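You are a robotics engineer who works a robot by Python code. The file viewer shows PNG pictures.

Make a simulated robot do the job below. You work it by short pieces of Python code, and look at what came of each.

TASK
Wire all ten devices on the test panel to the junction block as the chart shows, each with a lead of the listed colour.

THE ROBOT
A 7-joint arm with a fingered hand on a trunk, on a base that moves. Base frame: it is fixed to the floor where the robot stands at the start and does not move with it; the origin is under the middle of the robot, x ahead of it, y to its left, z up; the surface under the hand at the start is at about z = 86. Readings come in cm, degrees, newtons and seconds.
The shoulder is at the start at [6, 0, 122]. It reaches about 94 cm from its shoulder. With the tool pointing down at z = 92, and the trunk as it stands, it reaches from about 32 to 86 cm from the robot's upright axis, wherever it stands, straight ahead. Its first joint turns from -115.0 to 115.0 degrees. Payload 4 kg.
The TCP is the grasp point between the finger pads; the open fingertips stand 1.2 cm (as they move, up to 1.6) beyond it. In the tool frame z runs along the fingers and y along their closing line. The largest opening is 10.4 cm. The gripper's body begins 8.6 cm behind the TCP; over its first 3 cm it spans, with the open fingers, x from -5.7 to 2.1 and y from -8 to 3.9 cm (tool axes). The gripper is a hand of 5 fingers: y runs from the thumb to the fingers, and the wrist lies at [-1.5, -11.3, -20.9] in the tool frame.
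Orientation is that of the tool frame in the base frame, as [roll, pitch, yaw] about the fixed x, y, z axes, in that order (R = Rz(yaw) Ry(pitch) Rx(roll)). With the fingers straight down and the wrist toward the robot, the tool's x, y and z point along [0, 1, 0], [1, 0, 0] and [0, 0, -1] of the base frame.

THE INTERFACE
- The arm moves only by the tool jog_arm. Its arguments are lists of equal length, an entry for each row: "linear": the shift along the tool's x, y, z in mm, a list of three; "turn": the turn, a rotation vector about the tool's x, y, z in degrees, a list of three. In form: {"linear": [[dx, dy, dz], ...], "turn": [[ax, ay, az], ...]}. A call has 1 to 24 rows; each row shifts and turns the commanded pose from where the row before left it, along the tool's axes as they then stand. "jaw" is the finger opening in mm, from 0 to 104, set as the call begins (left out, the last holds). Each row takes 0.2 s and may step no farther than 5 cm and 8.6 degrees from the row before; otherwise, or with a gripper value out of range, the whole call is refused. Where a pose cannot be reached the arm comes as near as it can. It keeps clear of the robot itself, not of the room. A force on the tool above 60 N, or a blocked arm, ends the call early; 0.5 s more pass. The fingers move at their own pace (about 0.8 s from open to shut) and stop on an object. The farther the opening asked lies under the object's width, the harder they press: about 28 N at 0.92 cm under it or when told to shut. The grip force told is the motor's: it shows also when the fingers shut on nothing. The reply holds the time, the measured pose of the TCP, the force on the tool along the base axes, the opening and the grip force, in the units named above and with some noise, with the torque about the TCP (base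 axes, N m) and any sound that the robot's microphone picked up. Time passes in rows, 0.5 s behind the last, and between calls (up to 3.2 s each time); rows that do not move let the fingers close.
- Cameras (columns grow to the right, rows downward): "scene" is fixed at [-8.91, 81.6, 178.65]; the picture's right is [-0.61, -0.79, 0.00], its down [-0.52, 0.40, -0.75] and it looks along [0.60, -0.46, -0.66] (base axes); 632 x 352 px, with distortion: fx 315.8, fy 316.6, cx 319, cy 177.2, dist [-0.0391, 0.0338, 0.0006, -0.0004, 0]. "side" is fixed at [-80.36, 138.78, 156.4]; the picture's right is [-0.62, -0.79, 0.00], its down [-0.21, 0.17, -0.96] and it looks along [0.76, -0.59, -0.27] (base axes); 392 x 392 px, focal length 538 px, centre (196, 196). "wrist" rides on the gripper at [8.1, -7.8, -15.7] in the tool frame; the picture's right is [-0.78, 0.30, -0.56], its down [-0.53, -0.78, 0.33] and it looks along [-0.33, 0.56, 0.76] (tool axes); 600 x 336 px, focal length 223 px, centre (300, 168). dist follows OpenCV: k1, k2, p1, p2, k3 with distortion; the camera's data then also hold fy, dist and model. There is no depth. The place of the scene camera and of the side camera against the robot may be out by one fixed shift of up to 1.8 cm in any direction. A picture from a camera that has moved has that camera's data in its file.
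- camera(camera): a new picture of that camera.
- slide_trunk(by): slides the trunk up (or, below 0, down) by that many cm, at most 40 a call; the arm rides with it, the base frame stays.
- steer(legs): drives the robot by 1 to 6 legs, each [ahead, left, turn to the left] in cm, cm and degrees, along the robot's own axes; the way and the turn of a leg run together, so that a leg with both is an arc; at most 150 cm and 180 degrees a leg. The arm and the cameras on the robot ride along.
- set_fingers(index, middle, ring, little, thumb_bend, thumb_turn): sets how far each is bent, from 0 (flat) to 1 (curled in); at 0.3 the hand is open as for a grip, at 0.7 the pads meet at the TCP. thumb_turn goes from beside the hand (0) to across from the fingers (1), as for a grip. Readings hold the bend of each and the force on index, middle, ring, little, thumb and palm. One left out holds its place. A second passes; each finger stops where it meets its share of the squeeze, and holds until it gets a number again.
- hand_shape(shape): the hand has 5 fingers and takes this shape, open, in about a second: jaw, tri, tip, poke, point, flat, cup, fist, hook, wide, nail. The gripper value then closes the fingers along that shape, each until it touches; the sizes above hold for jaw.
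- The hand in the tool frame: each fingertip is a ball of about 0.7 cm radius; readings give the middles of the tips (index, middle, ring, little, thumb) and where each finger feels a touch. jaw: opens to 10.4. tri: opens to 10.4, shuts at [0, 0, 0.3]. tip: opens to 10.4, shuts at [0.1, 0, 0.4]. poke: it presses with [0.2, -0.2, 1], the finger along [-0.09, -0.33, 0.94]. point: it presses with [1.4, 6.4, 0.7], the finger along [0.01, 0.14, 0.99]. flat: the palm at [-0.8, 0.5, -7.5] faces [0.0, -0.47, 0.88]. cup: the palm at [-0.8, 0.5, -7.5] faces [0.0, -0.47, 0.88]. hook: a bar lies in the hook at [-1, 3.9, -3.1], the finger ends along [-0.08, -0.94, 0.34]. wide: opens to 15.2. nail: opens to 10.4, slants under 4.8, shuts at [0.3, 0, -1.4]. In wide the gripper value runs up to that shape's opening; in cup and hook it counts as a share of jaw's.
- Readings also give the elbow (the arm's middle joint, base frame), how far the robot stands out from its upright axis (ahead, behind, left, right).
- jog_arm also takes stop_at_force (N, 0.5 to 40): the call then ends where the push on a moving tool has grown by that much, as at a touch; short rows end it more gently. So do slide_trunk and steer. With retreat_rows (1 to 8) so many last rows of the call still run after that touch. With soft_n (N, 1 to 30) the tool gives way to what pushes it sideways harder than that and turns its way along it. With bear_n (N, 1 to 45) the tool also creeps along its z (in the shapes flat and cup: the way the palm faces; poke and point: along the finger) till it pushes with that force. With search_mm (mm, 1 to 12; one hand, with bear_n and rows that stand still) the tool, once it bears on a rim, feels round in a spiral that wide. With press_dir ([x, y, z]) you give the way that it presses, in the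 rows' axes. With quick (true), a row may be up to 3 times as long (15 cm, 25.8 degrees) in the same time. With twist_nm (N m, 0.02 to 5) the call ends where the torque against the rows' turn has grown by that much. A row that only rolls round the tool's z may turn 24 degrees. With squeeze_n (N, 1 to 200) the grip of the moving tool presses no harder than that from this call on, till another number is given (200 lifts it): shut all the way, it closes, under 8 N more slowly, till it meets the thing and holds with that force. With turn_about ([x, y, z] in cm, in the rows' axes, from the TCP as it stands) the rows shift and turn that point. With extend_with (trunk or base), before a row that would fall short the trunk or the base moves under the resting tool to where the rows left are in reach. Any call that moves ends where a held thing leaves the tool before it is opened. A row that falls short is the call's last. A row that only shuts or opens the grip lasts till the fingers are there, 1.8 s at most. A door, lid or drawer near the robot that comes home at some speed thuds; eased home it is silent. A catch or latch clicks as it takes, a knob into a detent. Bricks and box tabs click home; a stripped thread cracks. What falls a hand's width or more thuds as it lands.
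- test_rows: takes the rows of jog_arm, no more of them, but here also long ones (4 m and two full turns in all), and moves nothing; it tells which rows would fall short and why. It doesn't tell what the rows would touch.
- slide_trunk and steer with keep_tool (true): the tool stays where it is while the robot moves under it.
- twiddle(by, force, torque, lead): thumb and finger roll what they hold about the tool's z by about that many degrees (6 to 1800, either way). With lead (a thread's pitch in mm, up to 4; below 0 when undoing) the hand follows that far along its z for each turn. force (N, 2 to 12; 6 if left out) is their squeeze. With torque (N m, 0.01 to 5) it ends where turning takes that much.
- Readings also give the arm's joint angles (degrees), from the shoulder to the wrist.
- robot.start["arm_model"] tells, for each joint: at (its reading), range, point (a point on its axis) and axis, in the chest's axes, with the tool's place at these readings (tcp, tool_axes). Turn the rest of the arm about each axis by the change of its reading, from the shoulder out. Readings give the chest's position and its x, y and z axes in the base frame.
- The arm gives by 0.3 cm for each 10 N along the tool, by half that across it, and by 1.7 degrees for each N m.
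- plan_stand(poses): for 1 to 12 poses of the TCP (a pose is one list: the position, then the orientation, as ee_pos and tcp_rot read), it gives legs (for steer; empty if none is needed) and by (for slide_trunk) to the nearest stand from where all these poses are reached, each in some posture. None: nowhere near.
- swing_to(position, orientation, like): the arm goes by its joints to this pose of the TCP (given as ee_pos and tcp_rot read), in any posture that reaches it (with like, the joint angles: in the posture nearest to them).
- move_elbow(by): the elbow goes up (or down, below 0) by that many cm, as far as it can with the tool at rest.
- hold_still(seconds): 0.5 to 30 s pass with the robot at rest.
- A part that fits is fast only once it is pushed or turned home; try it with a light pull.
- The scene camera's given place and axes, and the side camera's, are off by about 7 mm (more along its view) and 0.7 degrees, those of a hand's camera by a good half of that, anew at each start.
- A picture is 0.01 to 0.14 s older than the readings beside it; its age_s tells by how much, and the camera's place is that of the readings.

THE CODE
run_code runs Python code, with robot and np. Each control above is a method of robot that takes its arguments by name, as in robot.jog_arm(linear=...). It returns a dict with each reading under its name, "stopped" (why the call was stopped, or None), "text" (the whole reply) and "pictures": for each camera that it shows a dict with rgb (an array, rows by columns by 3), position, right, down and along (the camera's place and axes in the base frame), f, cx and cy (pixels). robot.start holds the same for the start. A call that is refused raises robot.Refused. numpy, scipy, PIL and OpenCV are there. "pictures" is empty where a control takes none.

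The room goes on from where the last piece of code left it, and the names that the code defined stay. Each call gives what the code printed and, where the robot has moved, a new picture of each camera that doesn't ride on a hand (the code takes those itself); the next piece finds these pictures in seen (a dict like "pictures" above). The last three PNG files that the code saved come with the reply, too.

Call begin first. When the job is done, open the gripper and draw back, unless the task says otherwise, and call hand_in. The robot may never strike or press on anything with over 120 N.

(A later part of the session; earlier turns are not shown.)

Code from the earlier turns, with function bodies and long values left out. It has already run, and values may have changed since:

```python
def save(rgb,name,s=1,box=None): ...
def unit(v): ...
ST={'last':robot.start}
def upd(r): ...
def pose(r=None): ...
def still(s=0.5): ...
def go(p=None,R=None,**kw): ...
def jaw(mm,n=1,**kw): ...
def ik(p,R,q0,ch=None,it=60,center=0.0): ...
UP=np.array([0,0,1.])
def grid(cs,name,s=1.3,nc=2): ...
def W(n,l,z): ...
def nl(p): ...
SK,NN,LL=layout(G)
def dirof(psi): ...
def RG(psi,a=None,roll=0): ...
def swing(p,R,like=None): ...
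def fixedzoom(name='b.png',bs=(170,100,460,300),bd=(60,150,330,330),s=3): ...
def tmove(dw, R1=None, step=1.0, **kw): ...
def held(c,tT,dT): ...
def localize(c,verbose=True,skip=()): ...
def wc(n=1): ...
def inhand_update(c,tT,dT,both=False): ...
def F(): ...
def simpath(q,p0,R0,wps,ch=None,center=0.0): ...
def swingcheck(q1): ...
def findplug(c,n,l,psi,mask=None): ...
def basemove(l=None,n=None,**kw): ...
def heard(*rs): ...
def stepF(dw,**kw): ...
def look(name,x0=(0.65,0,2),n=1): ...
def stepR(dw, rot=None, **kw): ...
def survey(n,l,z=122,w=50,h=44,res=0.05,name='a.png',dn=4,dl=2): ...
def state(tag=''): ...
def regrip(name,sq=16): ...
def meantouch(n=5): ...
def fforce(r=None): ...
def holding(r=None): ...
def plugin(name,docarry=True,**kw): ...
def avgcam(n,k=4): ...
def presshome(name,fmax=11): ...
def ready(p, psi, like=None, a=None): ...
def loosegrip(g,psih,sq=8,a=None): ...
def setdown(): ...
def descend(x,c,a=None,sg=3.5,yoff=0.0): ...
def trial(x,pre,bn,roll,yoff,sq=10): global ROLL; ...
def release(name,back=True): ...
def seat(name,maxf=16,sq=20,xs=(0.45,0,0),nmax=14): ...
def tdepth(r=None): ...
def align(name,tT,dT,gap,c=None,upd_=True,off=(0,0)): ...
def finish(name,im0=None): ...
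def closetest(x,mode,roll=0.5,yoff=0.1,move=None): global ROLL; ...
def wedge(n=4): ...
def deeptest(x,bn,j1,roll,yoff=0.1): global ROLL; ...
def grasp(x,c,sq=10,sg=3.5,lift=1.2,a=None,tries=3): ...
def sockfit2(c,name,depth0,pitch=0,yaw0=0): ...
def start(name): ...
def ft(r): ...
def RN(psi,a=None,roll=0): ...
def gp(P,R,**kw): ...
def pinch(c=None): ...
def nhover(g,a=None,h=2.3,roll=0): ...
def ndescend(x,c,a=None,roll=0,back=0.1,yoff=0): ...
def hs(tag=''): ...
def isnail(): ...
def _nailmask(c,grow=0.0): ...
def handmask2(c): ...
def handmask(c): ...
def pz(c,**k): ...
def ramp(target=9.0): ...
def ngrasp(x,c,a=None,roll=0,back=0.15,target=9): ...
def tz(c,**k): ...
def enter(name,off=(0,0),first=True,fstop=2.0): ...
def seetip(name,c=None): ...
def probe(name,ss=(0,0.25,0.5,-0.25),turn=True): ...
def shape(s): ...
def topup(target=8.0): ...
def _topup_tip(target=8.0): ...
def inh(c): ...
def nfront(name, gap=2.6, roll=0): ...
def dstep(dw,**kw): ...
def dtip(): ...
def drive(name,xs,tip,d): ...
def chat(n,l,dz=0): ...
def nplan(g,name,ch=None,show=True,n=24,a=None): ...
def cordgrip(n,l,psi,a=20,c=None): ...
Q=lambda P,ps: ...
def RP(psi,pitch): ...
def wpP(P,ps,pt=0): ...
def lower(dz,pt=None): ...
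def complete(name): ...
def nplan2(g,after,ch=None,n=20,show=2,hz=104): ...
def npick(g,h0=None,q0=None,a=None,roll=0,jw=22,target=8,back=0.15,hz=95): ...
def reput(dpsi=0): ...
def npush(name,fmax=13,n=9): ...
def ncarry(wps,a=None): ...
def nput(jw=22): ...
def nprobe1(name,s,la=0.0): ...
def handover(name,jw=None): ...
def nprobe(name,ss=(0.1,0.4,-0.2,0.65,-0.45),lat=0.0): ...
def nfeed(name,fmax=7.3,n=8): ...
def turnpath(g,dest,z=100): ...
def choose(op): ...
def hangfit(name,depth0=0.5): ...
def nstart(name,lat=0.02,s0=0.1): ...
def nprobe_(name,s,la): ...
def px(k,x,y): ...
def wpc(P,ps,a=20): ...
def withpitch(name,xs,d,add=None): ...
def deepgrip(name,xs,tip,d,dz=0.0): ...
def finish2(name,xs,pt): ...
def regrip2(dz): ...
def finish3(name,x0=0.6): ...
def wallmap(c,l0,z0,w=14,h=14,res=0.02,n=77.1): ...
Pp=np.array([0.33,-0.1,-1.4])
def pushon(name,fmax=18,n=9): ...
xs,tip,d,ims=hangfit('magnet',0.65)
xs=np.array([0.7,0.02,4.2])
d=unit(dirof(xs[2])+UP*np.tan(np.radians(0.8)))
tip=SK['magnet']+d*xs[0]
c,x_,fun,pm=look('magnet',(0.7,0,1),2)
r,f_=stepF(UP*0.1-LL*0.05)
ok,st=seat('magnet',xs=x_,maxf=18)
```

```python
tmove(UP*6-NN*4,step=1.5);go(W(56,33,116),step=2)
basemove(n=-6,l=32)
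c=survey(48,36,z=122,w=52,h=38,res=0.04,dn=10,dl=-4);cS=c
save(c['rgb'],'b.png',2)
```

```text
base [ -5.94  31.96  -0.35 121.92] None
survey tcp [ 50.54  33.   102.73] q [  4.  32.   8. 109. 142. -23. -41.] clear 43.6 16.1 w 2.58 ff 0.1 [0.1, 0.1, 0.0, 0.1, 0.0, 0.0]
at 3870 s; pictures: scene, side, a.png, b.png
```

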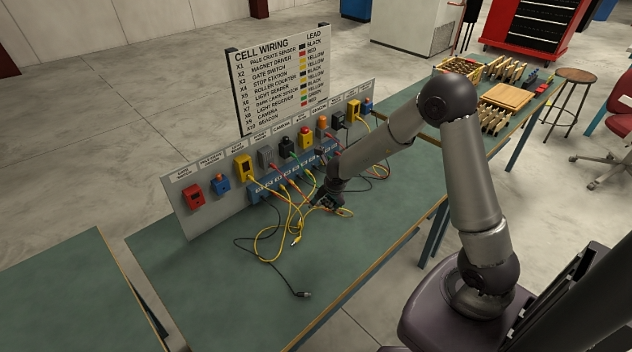

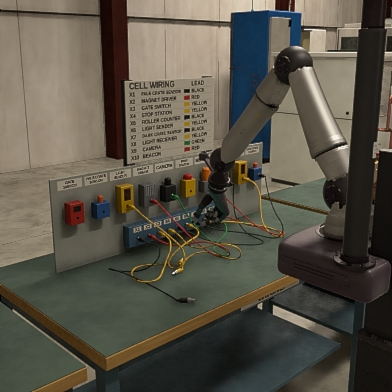

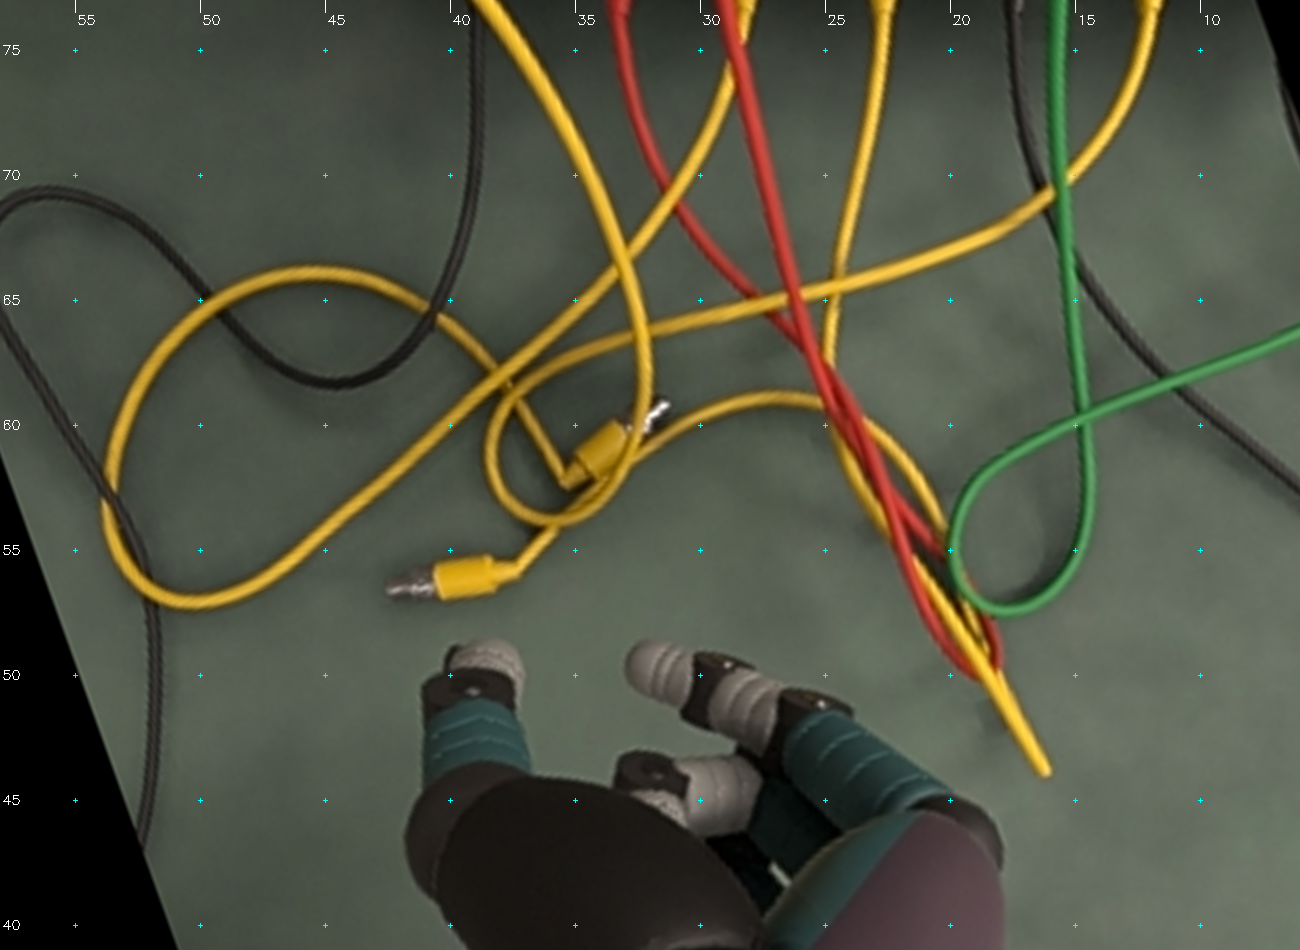

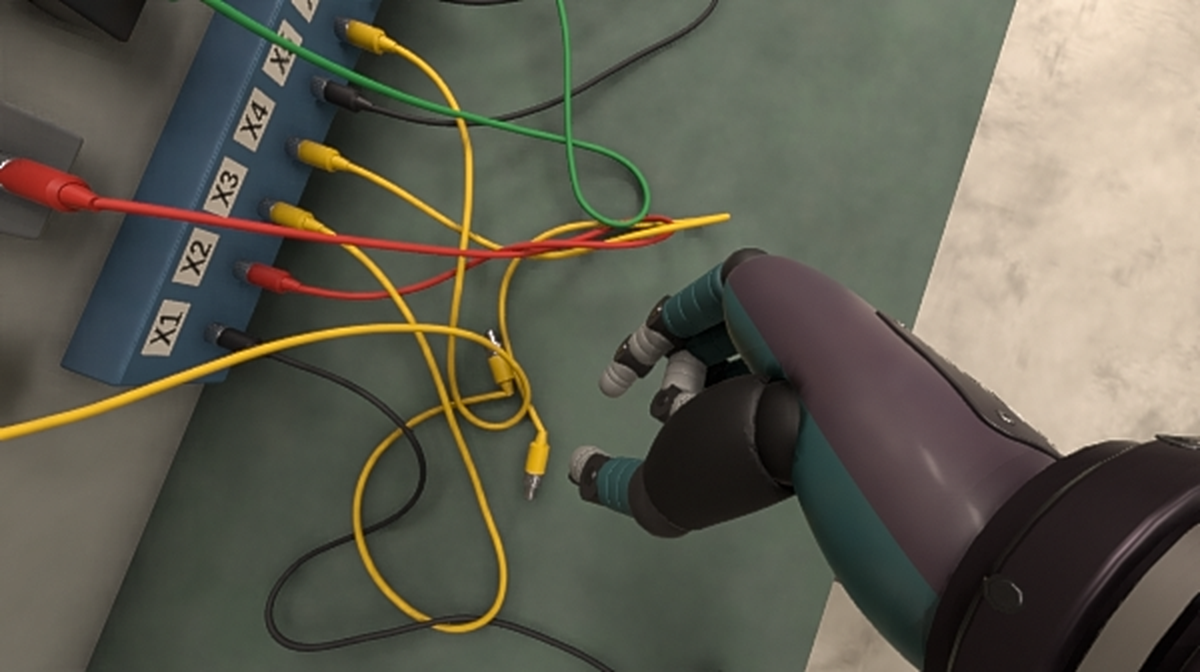

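```python
g,f=findplug(c,53.9,39.3,97);print(g,f)
after=[((g[0]-2,g[1]+1,90),g[2]+10),((43,47,91),125),((48,38,98),80),((50,28,105),40),((54,18,108),0)]
for bn,bl in [(-6,32),(-6,24),(-6,40),(-9,32),(-3,32),(-3,40)]:
    print(bn,bl);h0,op=nplan2(g,after,ch=chat(bn,bl),hz=110,show=3)
```

```text
[54.01 39.   98.51] 0.37404104152101275
-6 32
   [ -3.  36. -16.  99. -98. -48. 114.] -> [-41.  55. -62. 104.  25.  15.  83.] {'margin': 30.01, 'err': 0.0, 'arm': 24.21, 'hand': 0.02, 'elbow': 135.14, 'trav': 182.59, 'score': 58.57}
   [-27.  47. -51.  99. -81. -67. 114.] -> [-33.  46. -49. 104. -22.  15. 123.] {'margin': 30.01, 'err': 0.0, 'arm': 22.22, 'hand': 0.02, 'elbow': 130.16, 'trav': 140.57, 'score': 53.94}
   [ 45.  46.  49.  98.  23.  21. -31.] -> [ 42.  49.  53. 104.  79. -65. -18.] {'margin': 30.02, 'err': 0.0, 'arm': 20.94, 'hand': 0.02, 'elbow': 126.96, 'trav': 142.5, 'score': 50.05}
-6 24
   [-18.  36. -22. 100. -91. -43. 116.] -> [-54.  59. -67. 104.  25.  23.  93.] {'margin': 30.45, 'err': 0.0, 'arm': 24.02, 'hand': 0.02, 'elbow': 134.65, 'trav': 175.25, 'score': 58.67}
   [-39.  48. -54. 100. -77. -61. 119.] -> [-46.  49. -53. 104. -15.  22. 125.] {'margin': 30.45, 'err': 0.0, 'arm': 21.96, 'hand': 0.02, 'elbow': 129.5, 'trav': 142.31, 'score': 53.53}
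   [ 41.  51.  59. 100. -20.  13.  13.] -> [-11.  35.  -5. 104. 110. -41. -17.] {'margin': 30.45, 'err': 0.0, 'arm': 22.13, 'hand': 0.03, 'elbow': 129.85, 'trav': 204.38, 'score': 51.9}
-6 40
   [   8.   39.  -16.   94. -103.  -55.  113.] -> [-24.  49. -51. 102.  10.   9.  85.] {'margin': 32.97, 'err': 0.0, 'arm': 24.01, 'hand': 0.02, 'elbow': 134.62, 'trav': 170.15, 'score': 61.31}
   [-12.  46. -44.  94. -89. -69. 111.] -> [-18.  45. -43. 102. -28.  10. 120.] {'margin': 32.97, 'err': 0.0, 'arm': 22.65, 'hand': 0.02, 'elbow': 131.23, 'trav': 139.03, 'score': 58.23}
   [ 46.  44.  38.  94.  38.  33. -48.] -> [ 60.  62.  69. 102.  66. -71. -30.] {'margin': 32.98, 'err': 0.0, 'arm': 21.57, 'hand': 0.02, 'elbow': 128.52, 'trav': 150.3, 'score': 54.61}
-9 32
   [   4.   39.   -7.   92. -105.  -44.  119.] -> [-39.  59. -63.  98.  30.  19.  80.] {'margin': 35.67, 'err': 0.0, 'arm': 23.87, 'hand': 0.02, 'elbow': 134.28, 'trav': 204.0, 'score': 62.53}
   [-20.  47. -42.  92. -86. -62. 117.] -> [-31.  49. -47.  98. -17.  18. 118.] {'margin': 35.66, 'err': 0.0, 'arm': 22.55, 'hand': 0.02, 'elbow': 130.98, 'trav': 138.85, 'score': 60.62}
   [46. 54. 58. 92. -4. 22. -9.] -> [ 11.  39.  10.  98. 100. -42. -21.] {'margin': 35.67, 'err': 0.0, 'arm': 20.66, 'hand': 0.02, 'elbow': 126.25, 'trav': 180.47, 'score': 53.55}
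-3 32
   [  13.   32.    4.  105. -105.  -39.  112.] -> [-49.  64. -74. 110.  65.  22.  50.] {'margin': 24.5, 'err': 0.0, 'arm': 24.57, 'hand': 0.02, 'elbow': 136.04, 'trav': 253.16, 'score': 51.66}
   [-27.  43. -50. 105. -83. -65. 110.] -> [-39.  46. -55. 110. -11.  11. 114.] {'margin': 24.5, 'err': 0.0, 'arm': 22.77, 'hand': 0.02, 'elbow': 131.53, 'trav': 140.88, 'score': 50.06}
   [ 56.  53.  65. 105. -15.  18.  -0.] -> [ 15.  33.  14. 110.  93. -41. -13.] {'margin': 24.51, 'err': 0.0, 'arm': 21.39, 'hand': 0.03, 'elbow': 128.08, 'trav': 185.54, 'score': 44.49}
-3 40
   [  15.   34.   -6.  100. -107.  -50.  110.] -> [-27.  48. -55. 108.  30.   7.  66.] {'margin': 27.65, 'err': 0.0, 'arm': 24.46, 'hand': 0.02, 'elbow': 135.76, 'trav': 199.54, 'score': 56.35}
   [-11.  42. -43. 100. -90. -68. 107.] -> [-22.  44. -48. 108. -19.   6. 111.] {'margin': 27.65, 'err': 0.0, 'arm': 23.13, 'hand': 0.02, 'elbow': 132.44, 'trav': 138.92, 'score': 54.37}
   [ 44.  38.  31. 100.  50.  35. -58.] -> [ 68.  77.  84. 108.  55. -86. -36.] {'margin': 27.66, 'err': 0.0, 'arm': 21.95, 'hand': 0.02, 'elbow': 127.34, 'trav': 171.82, 'score': 46.85}
at 3870 s; pictures: none, as the robot has not moved
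```

```python
tmove(UP*10,step=2)
h0,op=nplan2(g,after,hz=110,show=0,n=30);o=choose(op);print(o['q0'].round(0),swingcheck(o['q0']))
swing(h0,RG(g[2]),o['q0']);shape('nail');jaw(21,2)
gp(W(g[0],g[1],97)-dirof(g[2])*1.5,RN(g[2],21),step=2);still();state('over');c0=wc(2)
gp(W(g[0]-0.5,g[1],92)-dirof(g[2])*0.5,RN(g[2],21),step=1,stop_at_force=3);still();c1=wc(2)
grid([c0,c1],'a.png',1.5,1);fixedzoom('b.png',bs=(230,150,380,290),bd=(120,190,270,310),s=5)
```

```text
[ 38.  42.  39.  99.  42.  24. -45.] (np.float64(41.3682787107412), np.float64(13.866314770659205), np.float64(109.99740244997923), np.float64(60.45023913827183))
over tcp [54.29 37.81 95.61] q [ 34.  58.  38. 100.  33.   2. -54.] clear 33.5 11.1 w 2.04 ff 0.0 [0.0, 0.1, 0.0, 0.0, 0.0, 0.0]
at 3884 s; pictures: scene, side, a.png, b.png
```

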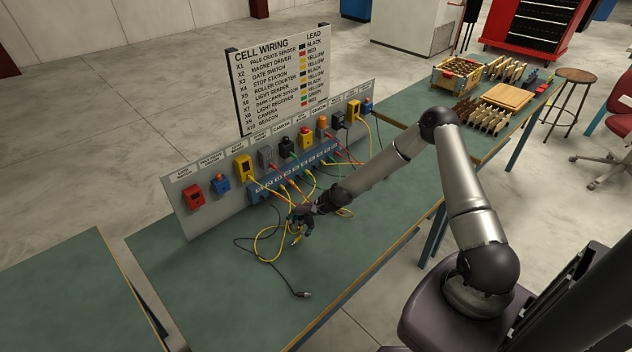

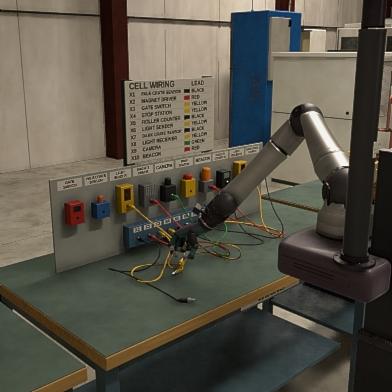

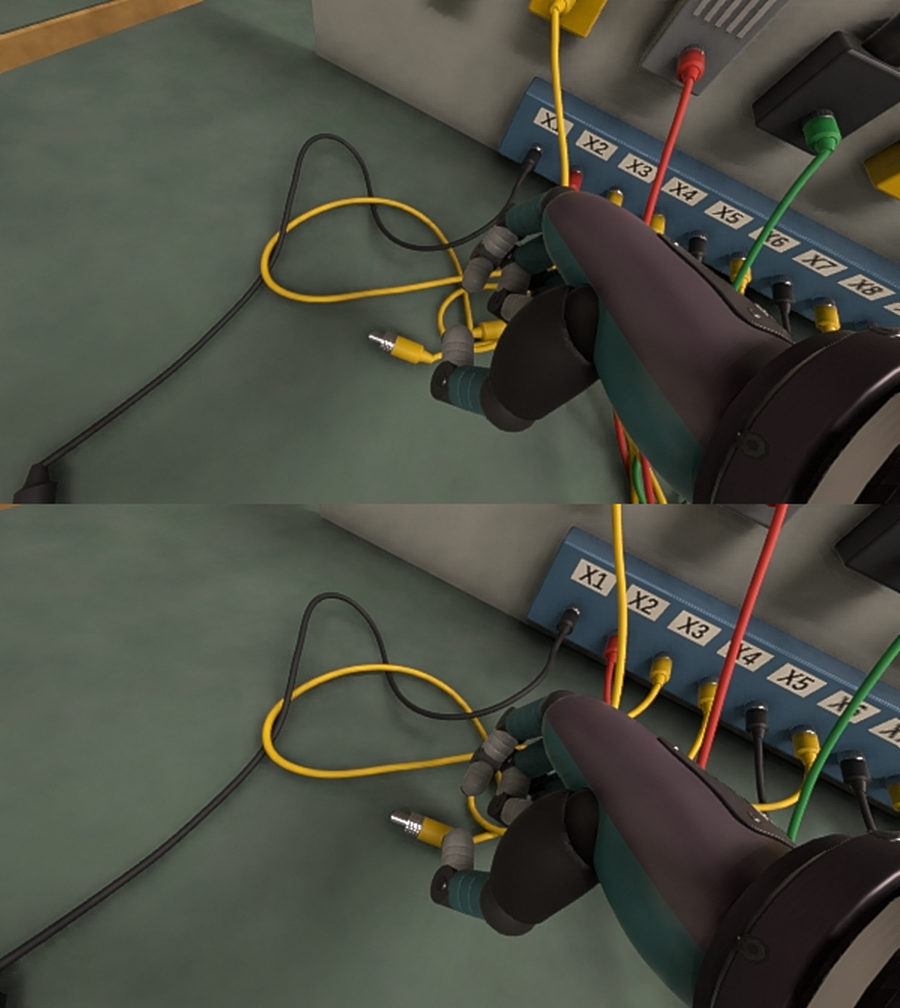

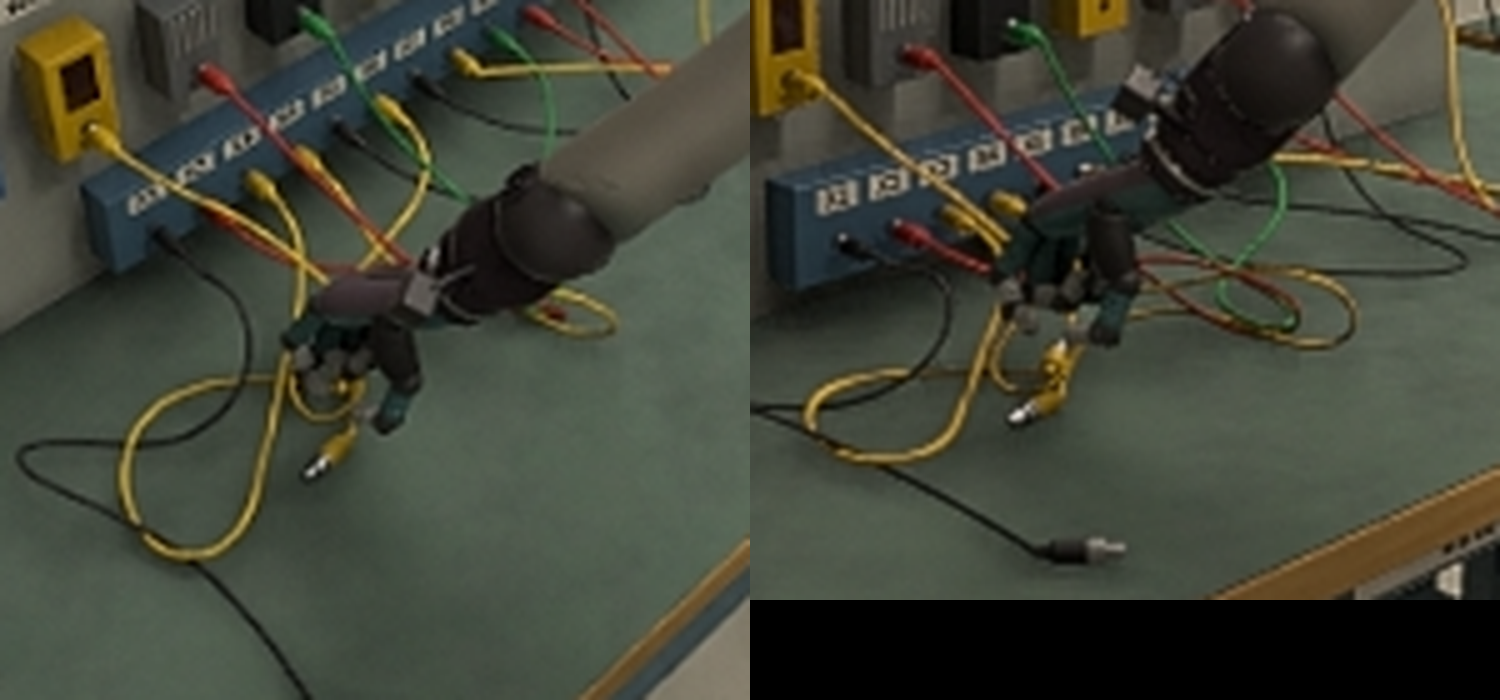

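```python
x,c,im=nhover(g,a=20)
im2=ngrasp(x,c,a=20,target=8,back=0.0) if np.hypot(x[0]-g[0],x[1]-g[1])<1.2 else None
save(im if im2 is None else np.hstack([im,im2]),'a.png');state()
c=wc(2);save(tz(c,gain=1.4,half=110,s=4),'b.png')
```

```text
plug [53.93 39.38 97.66] 0.375
touch [53.77 39.49 86.86] stopped in row 8: th [0.1, 0.0, 0.0, 0.1, 0.0, 0.0] None
  bear z [53.8  39.51 86.81] w 2.04 ff 0.0 [0.5, 0.0, 0.0, 0.0, 1.6, 0.0] touch [[-0.25, 1.68, -0.79], None, None, None, [-0.24, -2.17, -0.67]] F [-0.7 -0.6  3.2]  
  shut z [53.85 39.36 86.72] w 1.03 ff 5.2 [7.4, 0.0, 0.1, 0.0, 6.2, 0.1] touch [[0.22, 0.87, -1.19], None, None, None, [0.34, -0.92, -1.58]] F [ 0.4 -0.1  2.7]  
  lift z [53.78 39.53 87.49] w 0.93 ff 8.2 [7.7, 0.0, 0.0, 0.0, 7.8, 0.0] touch [[0.29, 0.61, -1.4], None, None, None, [0.29, -0.76, -1.58]] F [ 0.1  0.3 -0.1]  
  in hand [ 3.24 -0.13 -0.25] [ 0.94 -0.01  0.35] [ 0.1   0.03 -0.96] [-0.03  0.    0.  ]
 tcp [53.8  39.82 86.07] q [ 35.  75.  42.  96.  25. -10. -57.] clear 24.2 1.6 w 0.93 ff 8.2 [7.7, 0.0, 0.0, 0.0, 7.8, 0.0]
at 3897 s; pictures: scene, side, a.png, b.png
```

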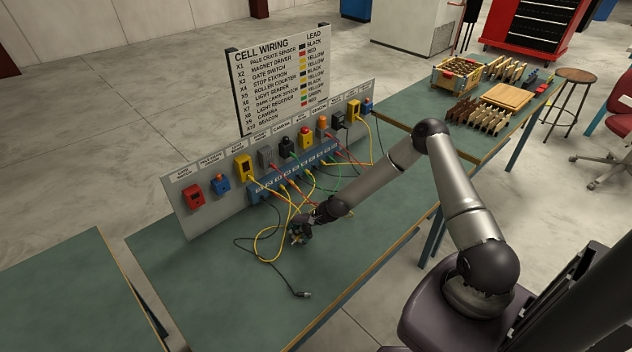

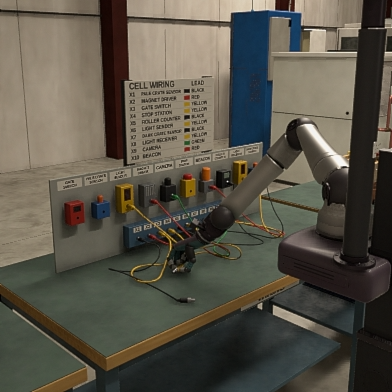

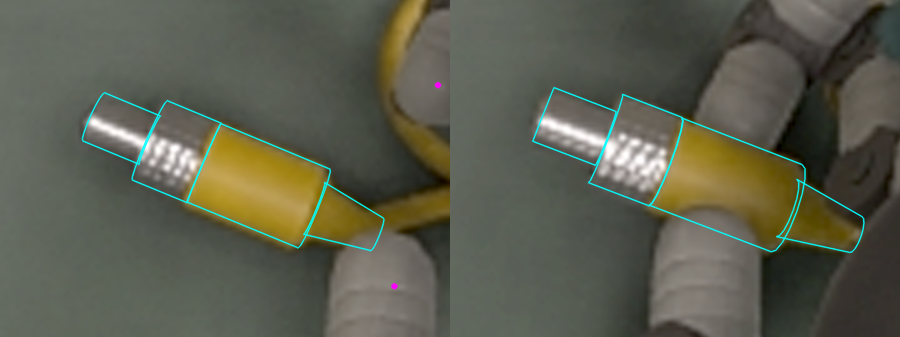

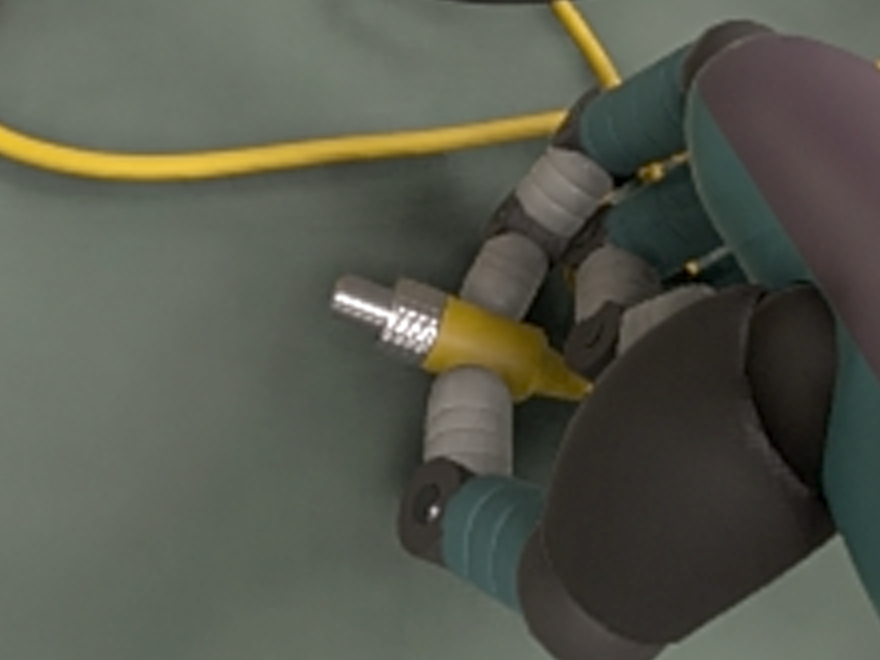

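```python
ok=ncarry([((51.5,40.5,90),108),((47,43,91),120)],a=20);still();hs()
c=wc(1);ims=[c['rgb']];fixedzoom('b.png',bs=(230,150,380,290),bd=(120,190,270,310),s=5)
if ok:
    r=gp(W(42,46.5,91),RN(128,20),step=0.6,stop_at_force=2.5);still();hs()
    c=wc(1);ims.append(c['rgb']);fixedzoom('c.png',bs=(230,150,380,290),bd=(120,190,270,310),s=5)
grid(ims,'a.png',1.3,2)
```

```text
carry [51.4 40.5 89.9] w 0.92 7.8 F [-0.3  0.2  0.2] clear [26.8  4.1]
 carry [47.2 42.8 91. ] w 0.92 7.8 F [ 0.2 -0.1 -0.8] clear [28.   5.3]
 z [47.15 42.85 91.01] w 0.92 ff 7.6 [7.9, 0.0, 0.0, 0.0, 7.8, 0.1] touch [[0.33, 0.59, -1.43], None, None, None, [0.32, -0.77, -1.56]] F [ 0.1 -0.3 -0.2]  
 z [41.93 46.6  91.18] w 0.92 ff 8.2 [7.8, 0.0, 0.0, 0.1, 7.8, 0.0] touch [[0.27, 0.57, -1.37], None, None, None, [0.27, -0.74, -1.5]] F [ 0.2 -0.3  0. ]
at 3904 s; pictures: scene, side, b.png, c.png, a.png
```

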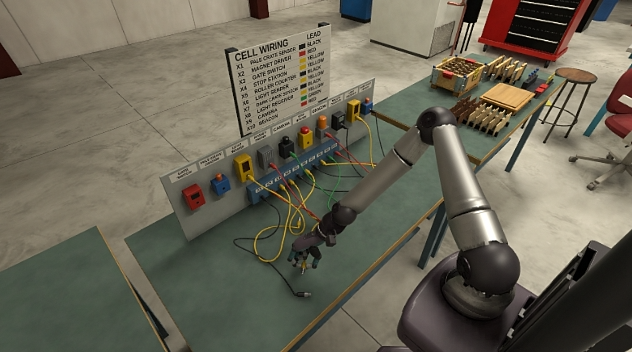

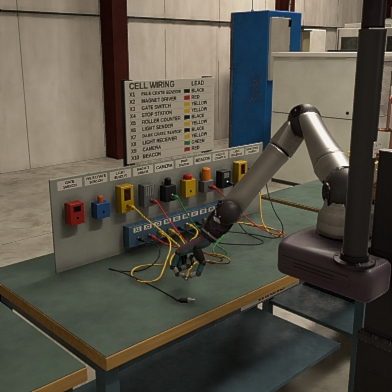

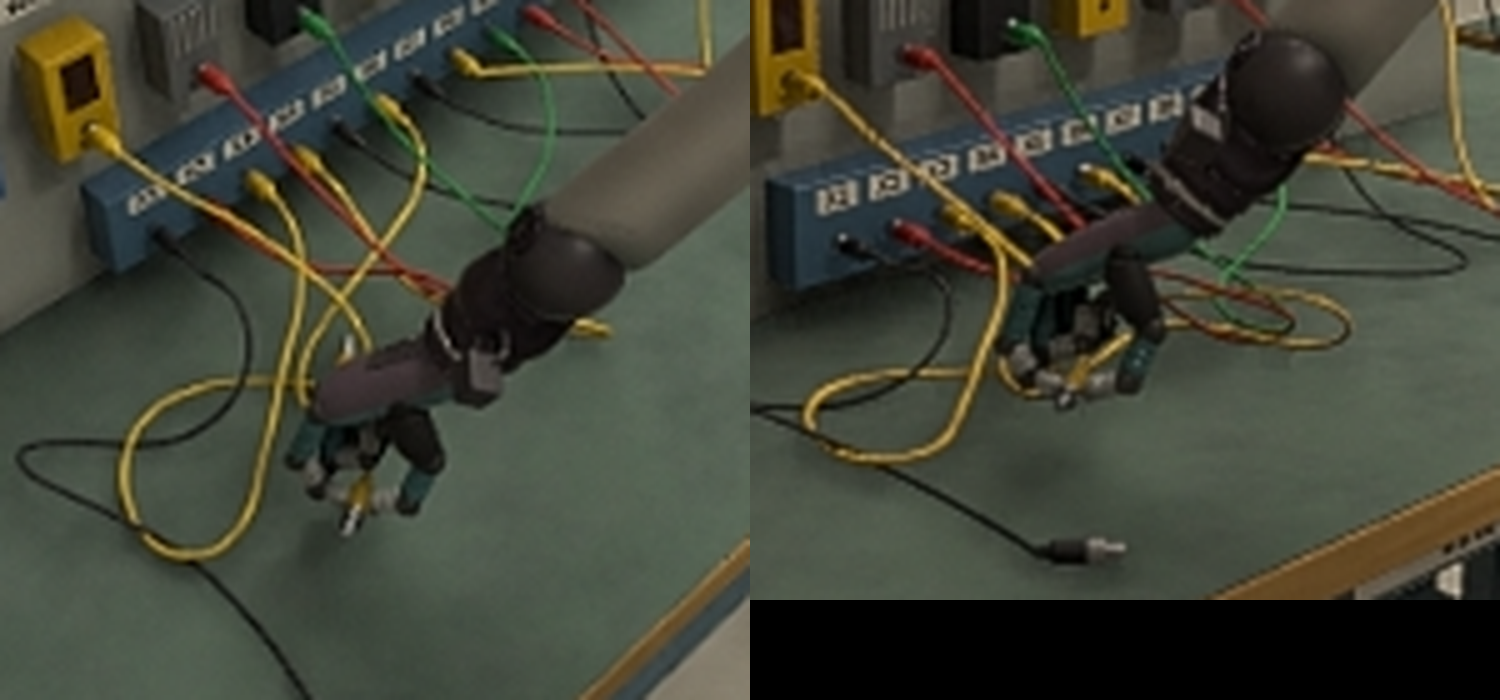

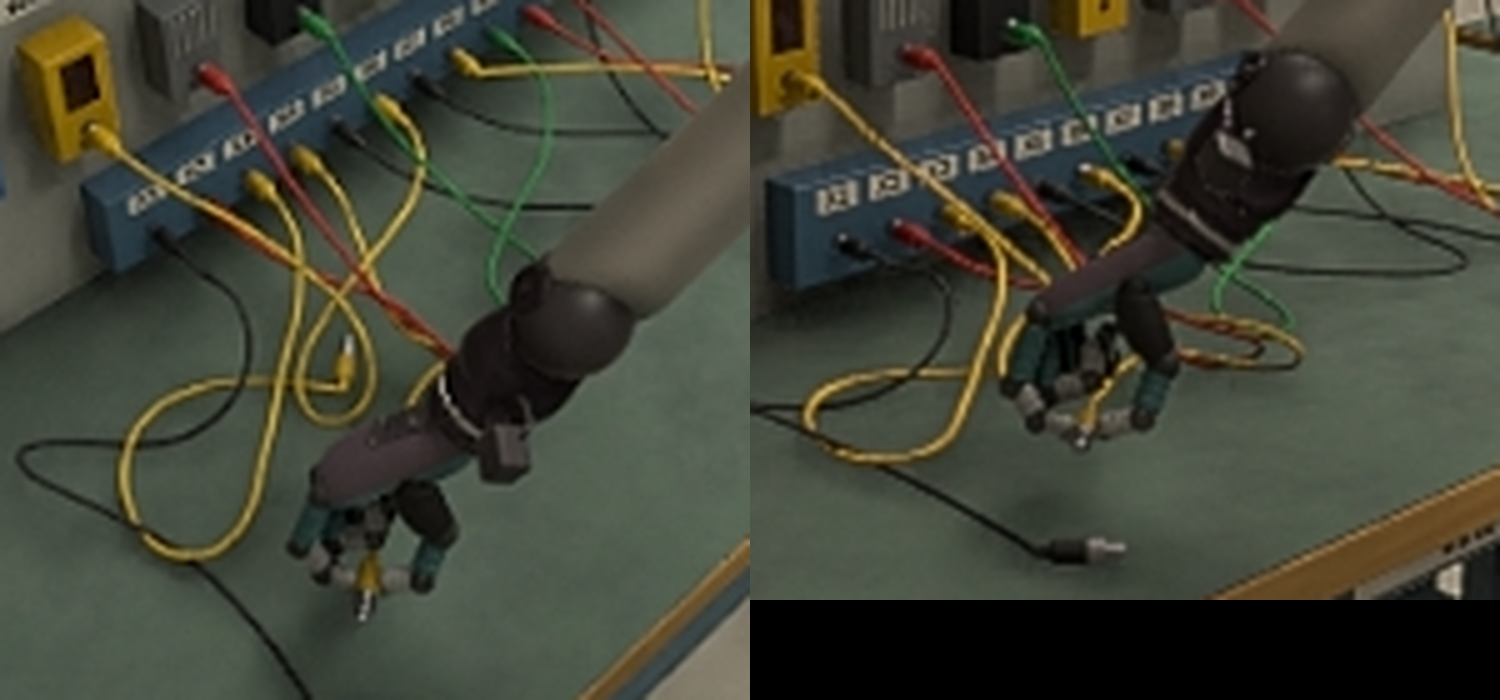

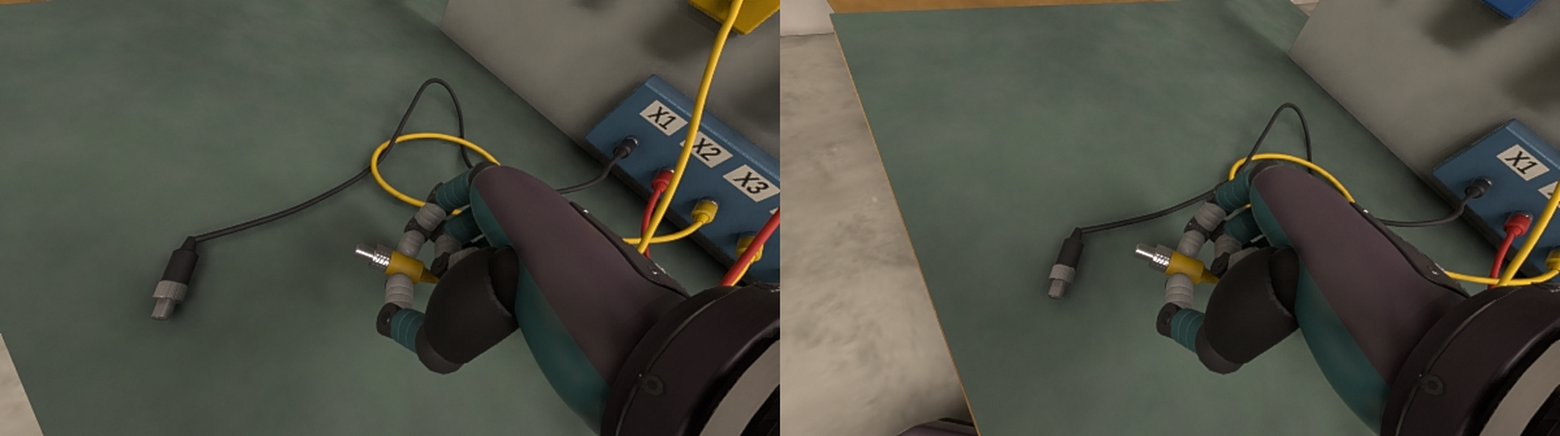

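```python
for P,ps in [((38.5,47.5,91.5),135),((35.5,48,91.5),140),((33,49,91.5),140)]:
    r=gp(W(*P),RN(ps,20),step=0.6,stop_at_force=2.5);still();f_=F();print(nl(pinch()).round(1),f_,r['stopped'],fforce())
    if np.linalg.norm(f_[:2])>1.3 or r['stopped'] or not holding(): break
state();fixedzoom('c.png',bs=(230,150,380,290),bd=(120,190,270,310),s=5)
```

```text
[38.6 47.4 91.5] [ 0.22 -0.34 -0.38] None 7.75
[35.5 48.1 91.4] [ 0.22 -0.73 -0.46] None 7.75
[33.  49.  91.4] [ 0.31 -0.2  -0.25] None 7.8
 tcp [32.78 49.23 90.  ] q [ 36.  68.  46. 121.  10.  -0. -68.] clear 28.2 5.6 w 0.92 ff 7.8 [7.8, 0.0, 0.0, 0.0, 7.8, 0.1]
at 3913 s; pictures: scene, side, c.png
```

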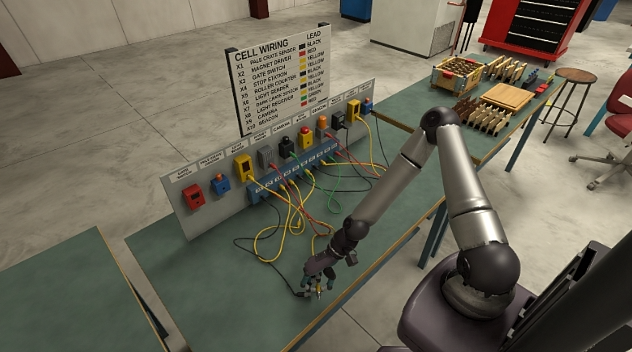

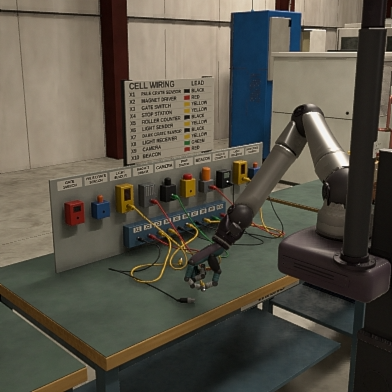

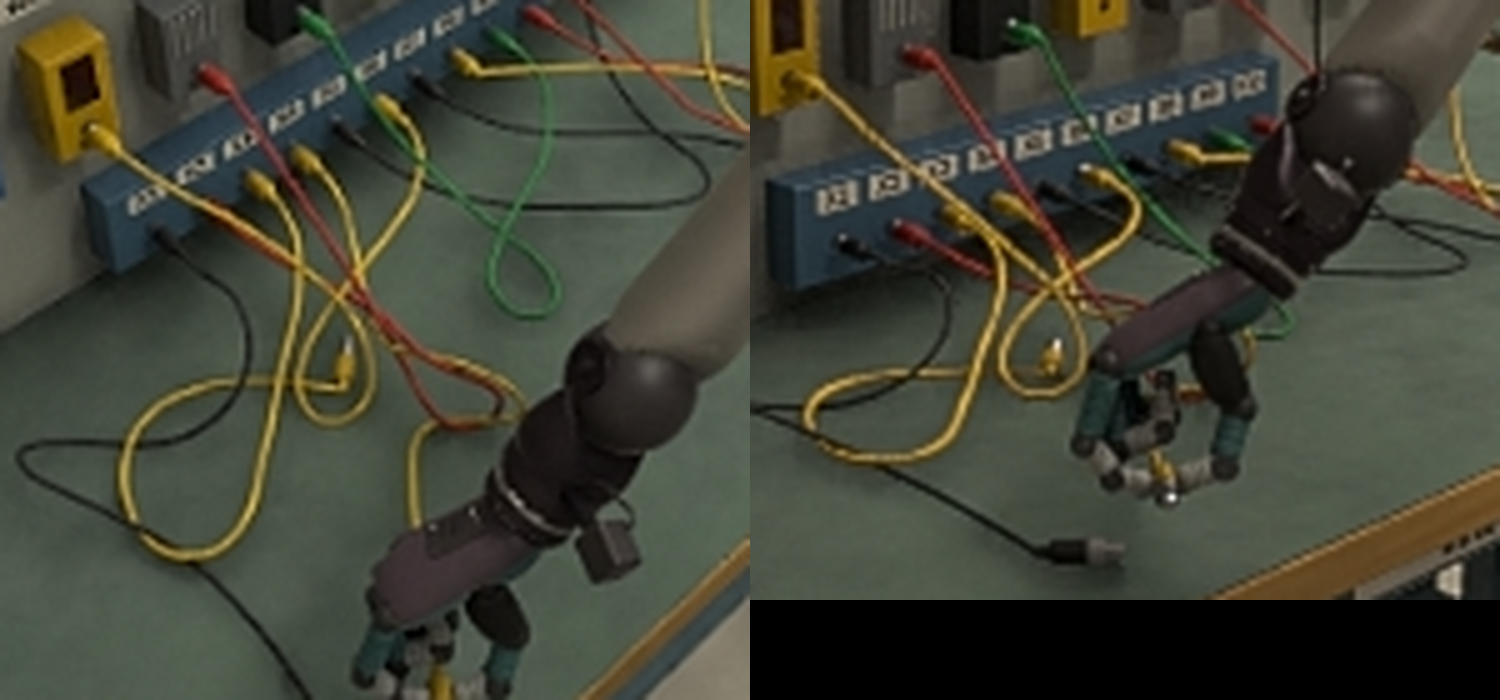

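```python
ramp(10)
ok=ncarry([((37,45,98),125),((42,38,104),85)],a=22);state()
if ok:
    r=upd(robot.move_elbow(by=5))
    ok=ncarry([((46,30,107),45),((51,23,108),0)],a=22);state()
still();hs()
c=wc(2);save(c['rgb'],'a.png',1.6);fixedzoom('b.png',bs=(200,110,420,300),bd=(80,160,300,320),s=4)
```

```text
carry [36.9 44.9 97.9] w 0.79 10.2 F [ 1.   0.1 -1.5] clear [34.3 12. ]
 carry [ 42.1  37.9 104.3] w 0.75 9.8 F [-0.3  0.6 -0.6] clear [41.  18.3]
 tcp [ 42.21  38.26 102.87] q [ 52.  42.  58. 129.  39. -18. -44.] clear 41.0 18.3 w 0.75 ff 10.1 [9.8, 0.0, 0.1, 0.0, 9.7, 0.1]  
 carry [ 46.1  30.  106.8] w 0.75 9.7 F [ 0.  -0.9  0. ] clear [45.  20.9]
 carry [ 50.8  22.8 108. ] w 0.76 9.4 F [-0.   0.7 -0.4] clear [36.5 22.2]
 tcp [ 51.14  22.77 106.57] q [-56.  74. -84. 106.  60.  40.  58.] clear 36.5 22.2 w 0.76 ff 10.2 [9.4, 0.0, 0.0, 0.1, 9.6, 0.0]  
 z [ 50.83  22.85 107.97] w 0.76 ff 9.9 [9.4, 0.0, 0.1, 0.0, 9.5, 0.0] touch [[0.43, 0.54, -1.28], None, None, None, [0.36, -0.71, -1.48]] F [-0.1  0.3 -0.6]
at 3928 s; pictures: scene, side, a.png, b.png
```

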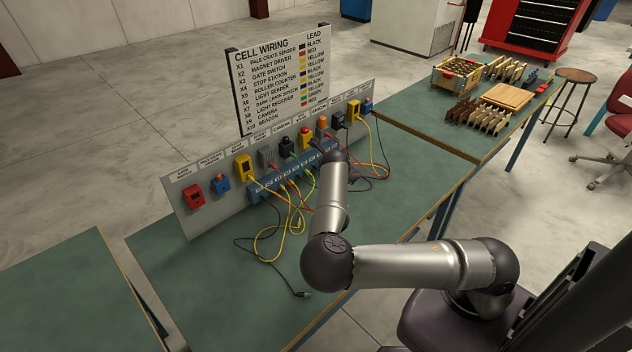

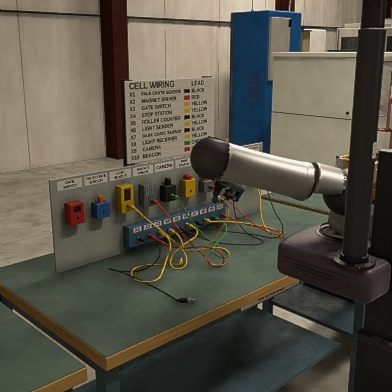

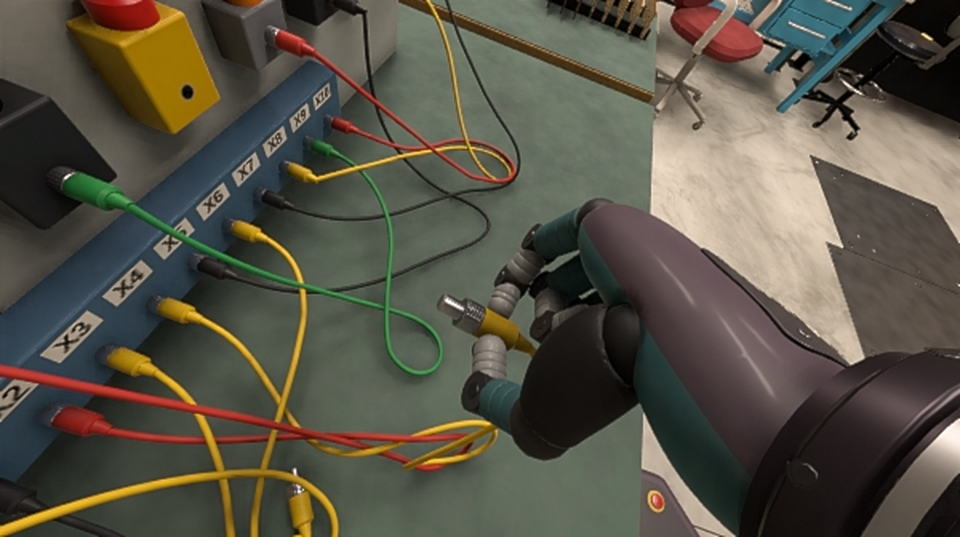

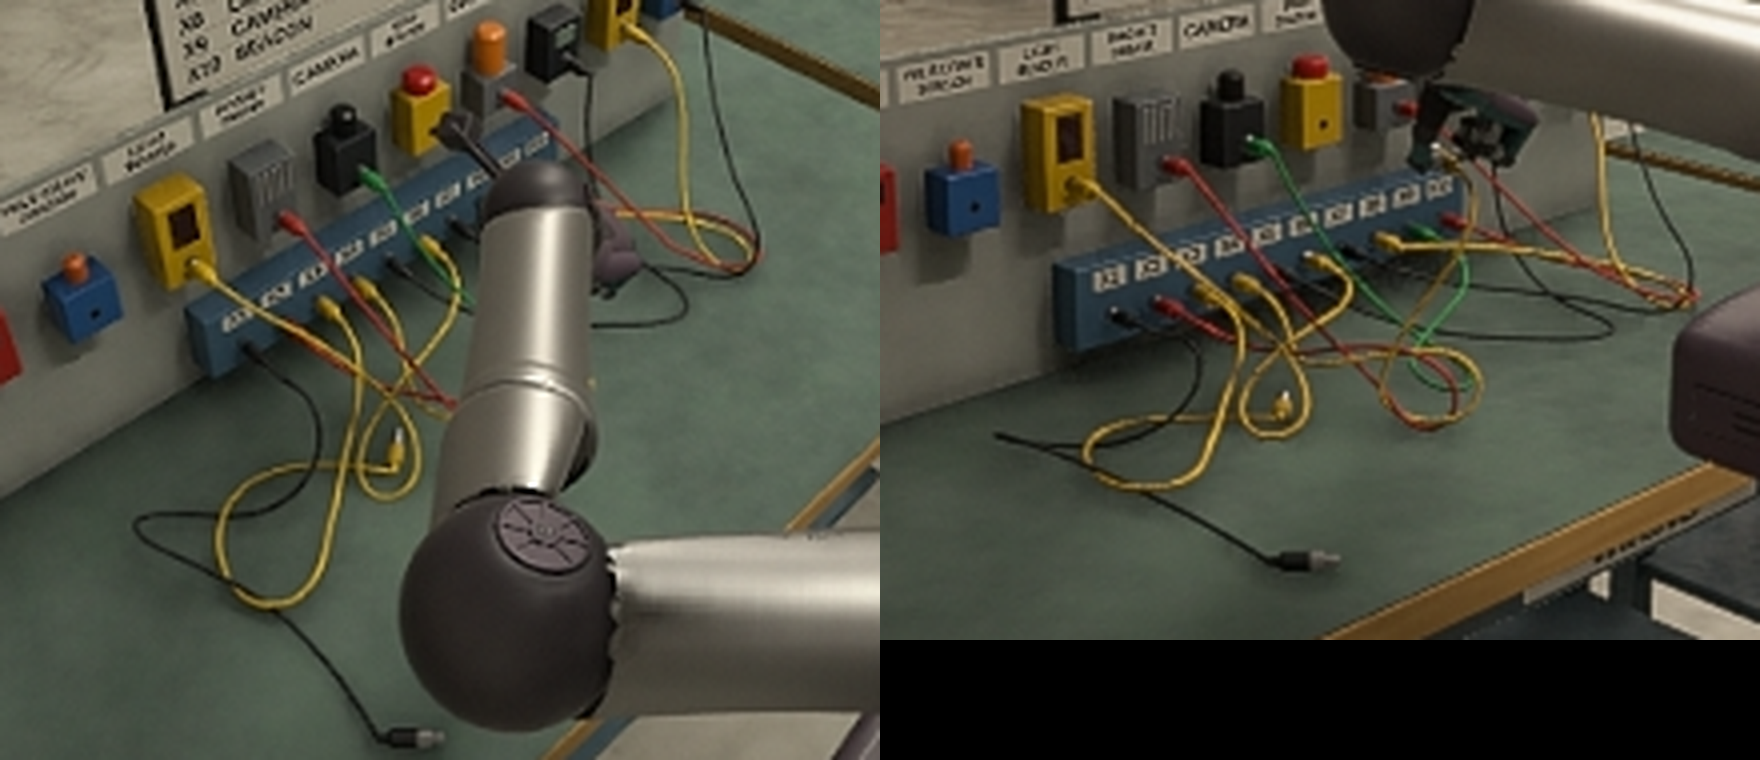

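```python
basemove(l=16,n=-6,keep_tool=True);state();print(nl(np.array(ST['last']['elbow'])))
r=upd(robot.move_elbow(by=10));state();print(nl(np.array(ST['last']['elbow'])))
q=np.array(ST['last']['joint angles']);p0,R0=pose()
for bl in(16,12,8):
    ch=chat(-2.5,bl);q1,e,_=ik(p0,R0,q,ch,it=60)
    s=simpath(q1,p0,R0,[wpc((62,12.3,106),0,30),wpc((74.7,12.3,100),0,30),wpc((74.7,12.3,104.3),0,35)],ch);print(bl,{k:(np.round(v,2)) for k,v in s.items()})
```

```text
base [ -5.98  16.11  -0.34 121.92] None
 tcp [ 51.25  22.96 106.51] q [-73.  82. -89.  98.  52.  57.  82.] clear 34.4 22.0 w 0.76 ff 10.0 [9.4, 0.1, 0.1, 0.1, 9.4, 0.0]  
[ 10.3   49.11 126.6 ]
 tcp [ 51.27  22.91 106.52] q [-70.  65. -73.  98.  26.  46.  99.] clear 38.5 22.0 w 0.75 ff 10.2 [9.4, 0.0, 0.1, 0.1, 9.3, 0.0]  
[ 10.51  45.64 136.85]
16 {'q': array([-37.38,  79.51, -68.02,  64.43,  31.7 ,  36.87, 102.78]), 'margin': np.float64(44.41), 'err': np.float64(0.0), 'arm': np.float64(21.74), 'hand': np.float64(1.95), 'elbow': np.float64(125.96), 'trav': np.float64(62.77)}
12 {'q': array([-40.6 ,  80.78, -69.56,  62.42,  31.12,  40.63, 106.76]), 'margin': np.float64(40.83), 'err': np.float64(0.0), 'arm': np.float64(22.06), 'hand': np.float64(1.95), 'elbow': np.float64(125.31), 'trav': np.float64(61.58)}
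8 {'q': array([-43.23,  82.08, -70.94,  59.51,  30.56,  44.78, 110.67]), 'margin': np.float64(38.04), 'err': np.float64(0.0), 'arm': np.float64(22.34), 'hand': np.float64(1.95), 'elbow': np.float64(124.6), 'trav': np.float64(60.56)}
at 3933 s; pictures: scene, side
```

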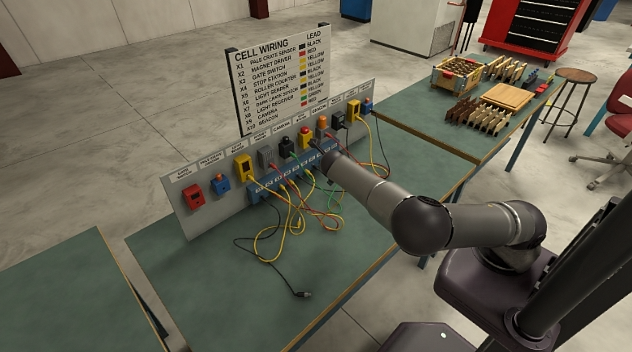

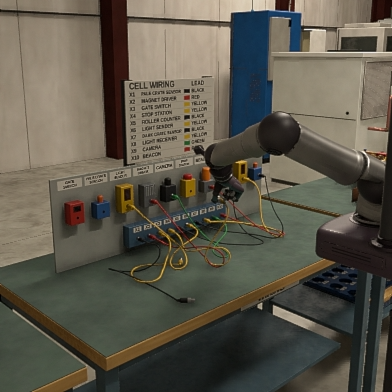

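```python
basemove(l=15,n=-2.5,keep_tool=True)
ok=ncarry([((58,16,108),0),((65,11,108),0),((70,9,108),0)],a=25);still();hs()
fixedzoom('c.png',bs=(200,110,420,300),bd=(80,160,300,320),s=3)
ok=ncarry([((66,12.3,104),0)],a=30);still();c=localize(wc(3));state()
save(wallmap(c,12.3,104),'a.png')
ims=[]
for a in (10,0,-10,-20):
    d0=unit([np.cos(np.radians(a)),0.0,np.sin(np.radians(a))]);t0=Pp+d0*3.3
    t,d,xx,f=inhand_update(c,t0,d0);t,d,xx,f=inhand_update(c,t,d);t,d,xx,f=inhand_update(c,t,d);print(a,t,d,round(f,4))
    ims.append(pz(c,gain=1.4,half=40,s=5.5,plugs=[held(c,t,d)]))
ims.append(pz(c,gain=1.4,half=40,s=5.5))
grid(ims,'b.png',1,3)
```

```text
base [ -2.52  14.99  -0.33 121.9 ] None
 carry [ 57.9  16.1 107.9] w 0.75 9.5 F [-0.   0.8 -0.6] clear [38.2 18.6]
 carry [ 65.   11.  108.1] w 0.75 9.4 F [ 0.3  0.6 -1.3] clear [32.1 11.5]
 carry [ 70.1   8.8 108. ] w 0.76 9.4 F [ 0.2  0.7 -0.2] clear [27.5  6.4]
 z [ 70.09   8.86 108.14] w 0.76 ff 9.9 [9.4, 0.0, 0.0, 0.0, 9.5, 0.1] touch [[0.33, 0.65, -1.35], None, None, None, [0.4, -0.83, -1.45]] F [-0.   0.2 -0.6]  
 carry [ 66.1  12.3 103.9] w 0.76 9.5 F [-0.6 -0.3 -0.2] clear [30.4 10.5]
 loc [('stop', 0.97)] shift [-0.   -0.04  0.02] res 0.1
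 tcp [ 66.63  12.24 102.57] q [-48.  72. -66.  84.  30.  33.  98.] clear 30.4 10.5 w 0.76 ff 10.7 [9.5, 0.0, 0.1, 0.0, 9.5, 0.0]  
10 [ 3.55 -0.12 -0.83] [0.98 0.04 0.17] -13.9494
0 [ 3.84 -0.38 -1.4 ] [ 1.   -0.03 -0.  ] -17.19
-10 [ 3.65  0.28 -1.99] [ 0.98  0.08 -0.17] -14.7632
-20 [ 3.53 -0.1  -2.56] [ 0.94 -0.02 -0.34] -12.4317
at 3944 s; pictures: scene, side, c.png, a.png, b.png
```

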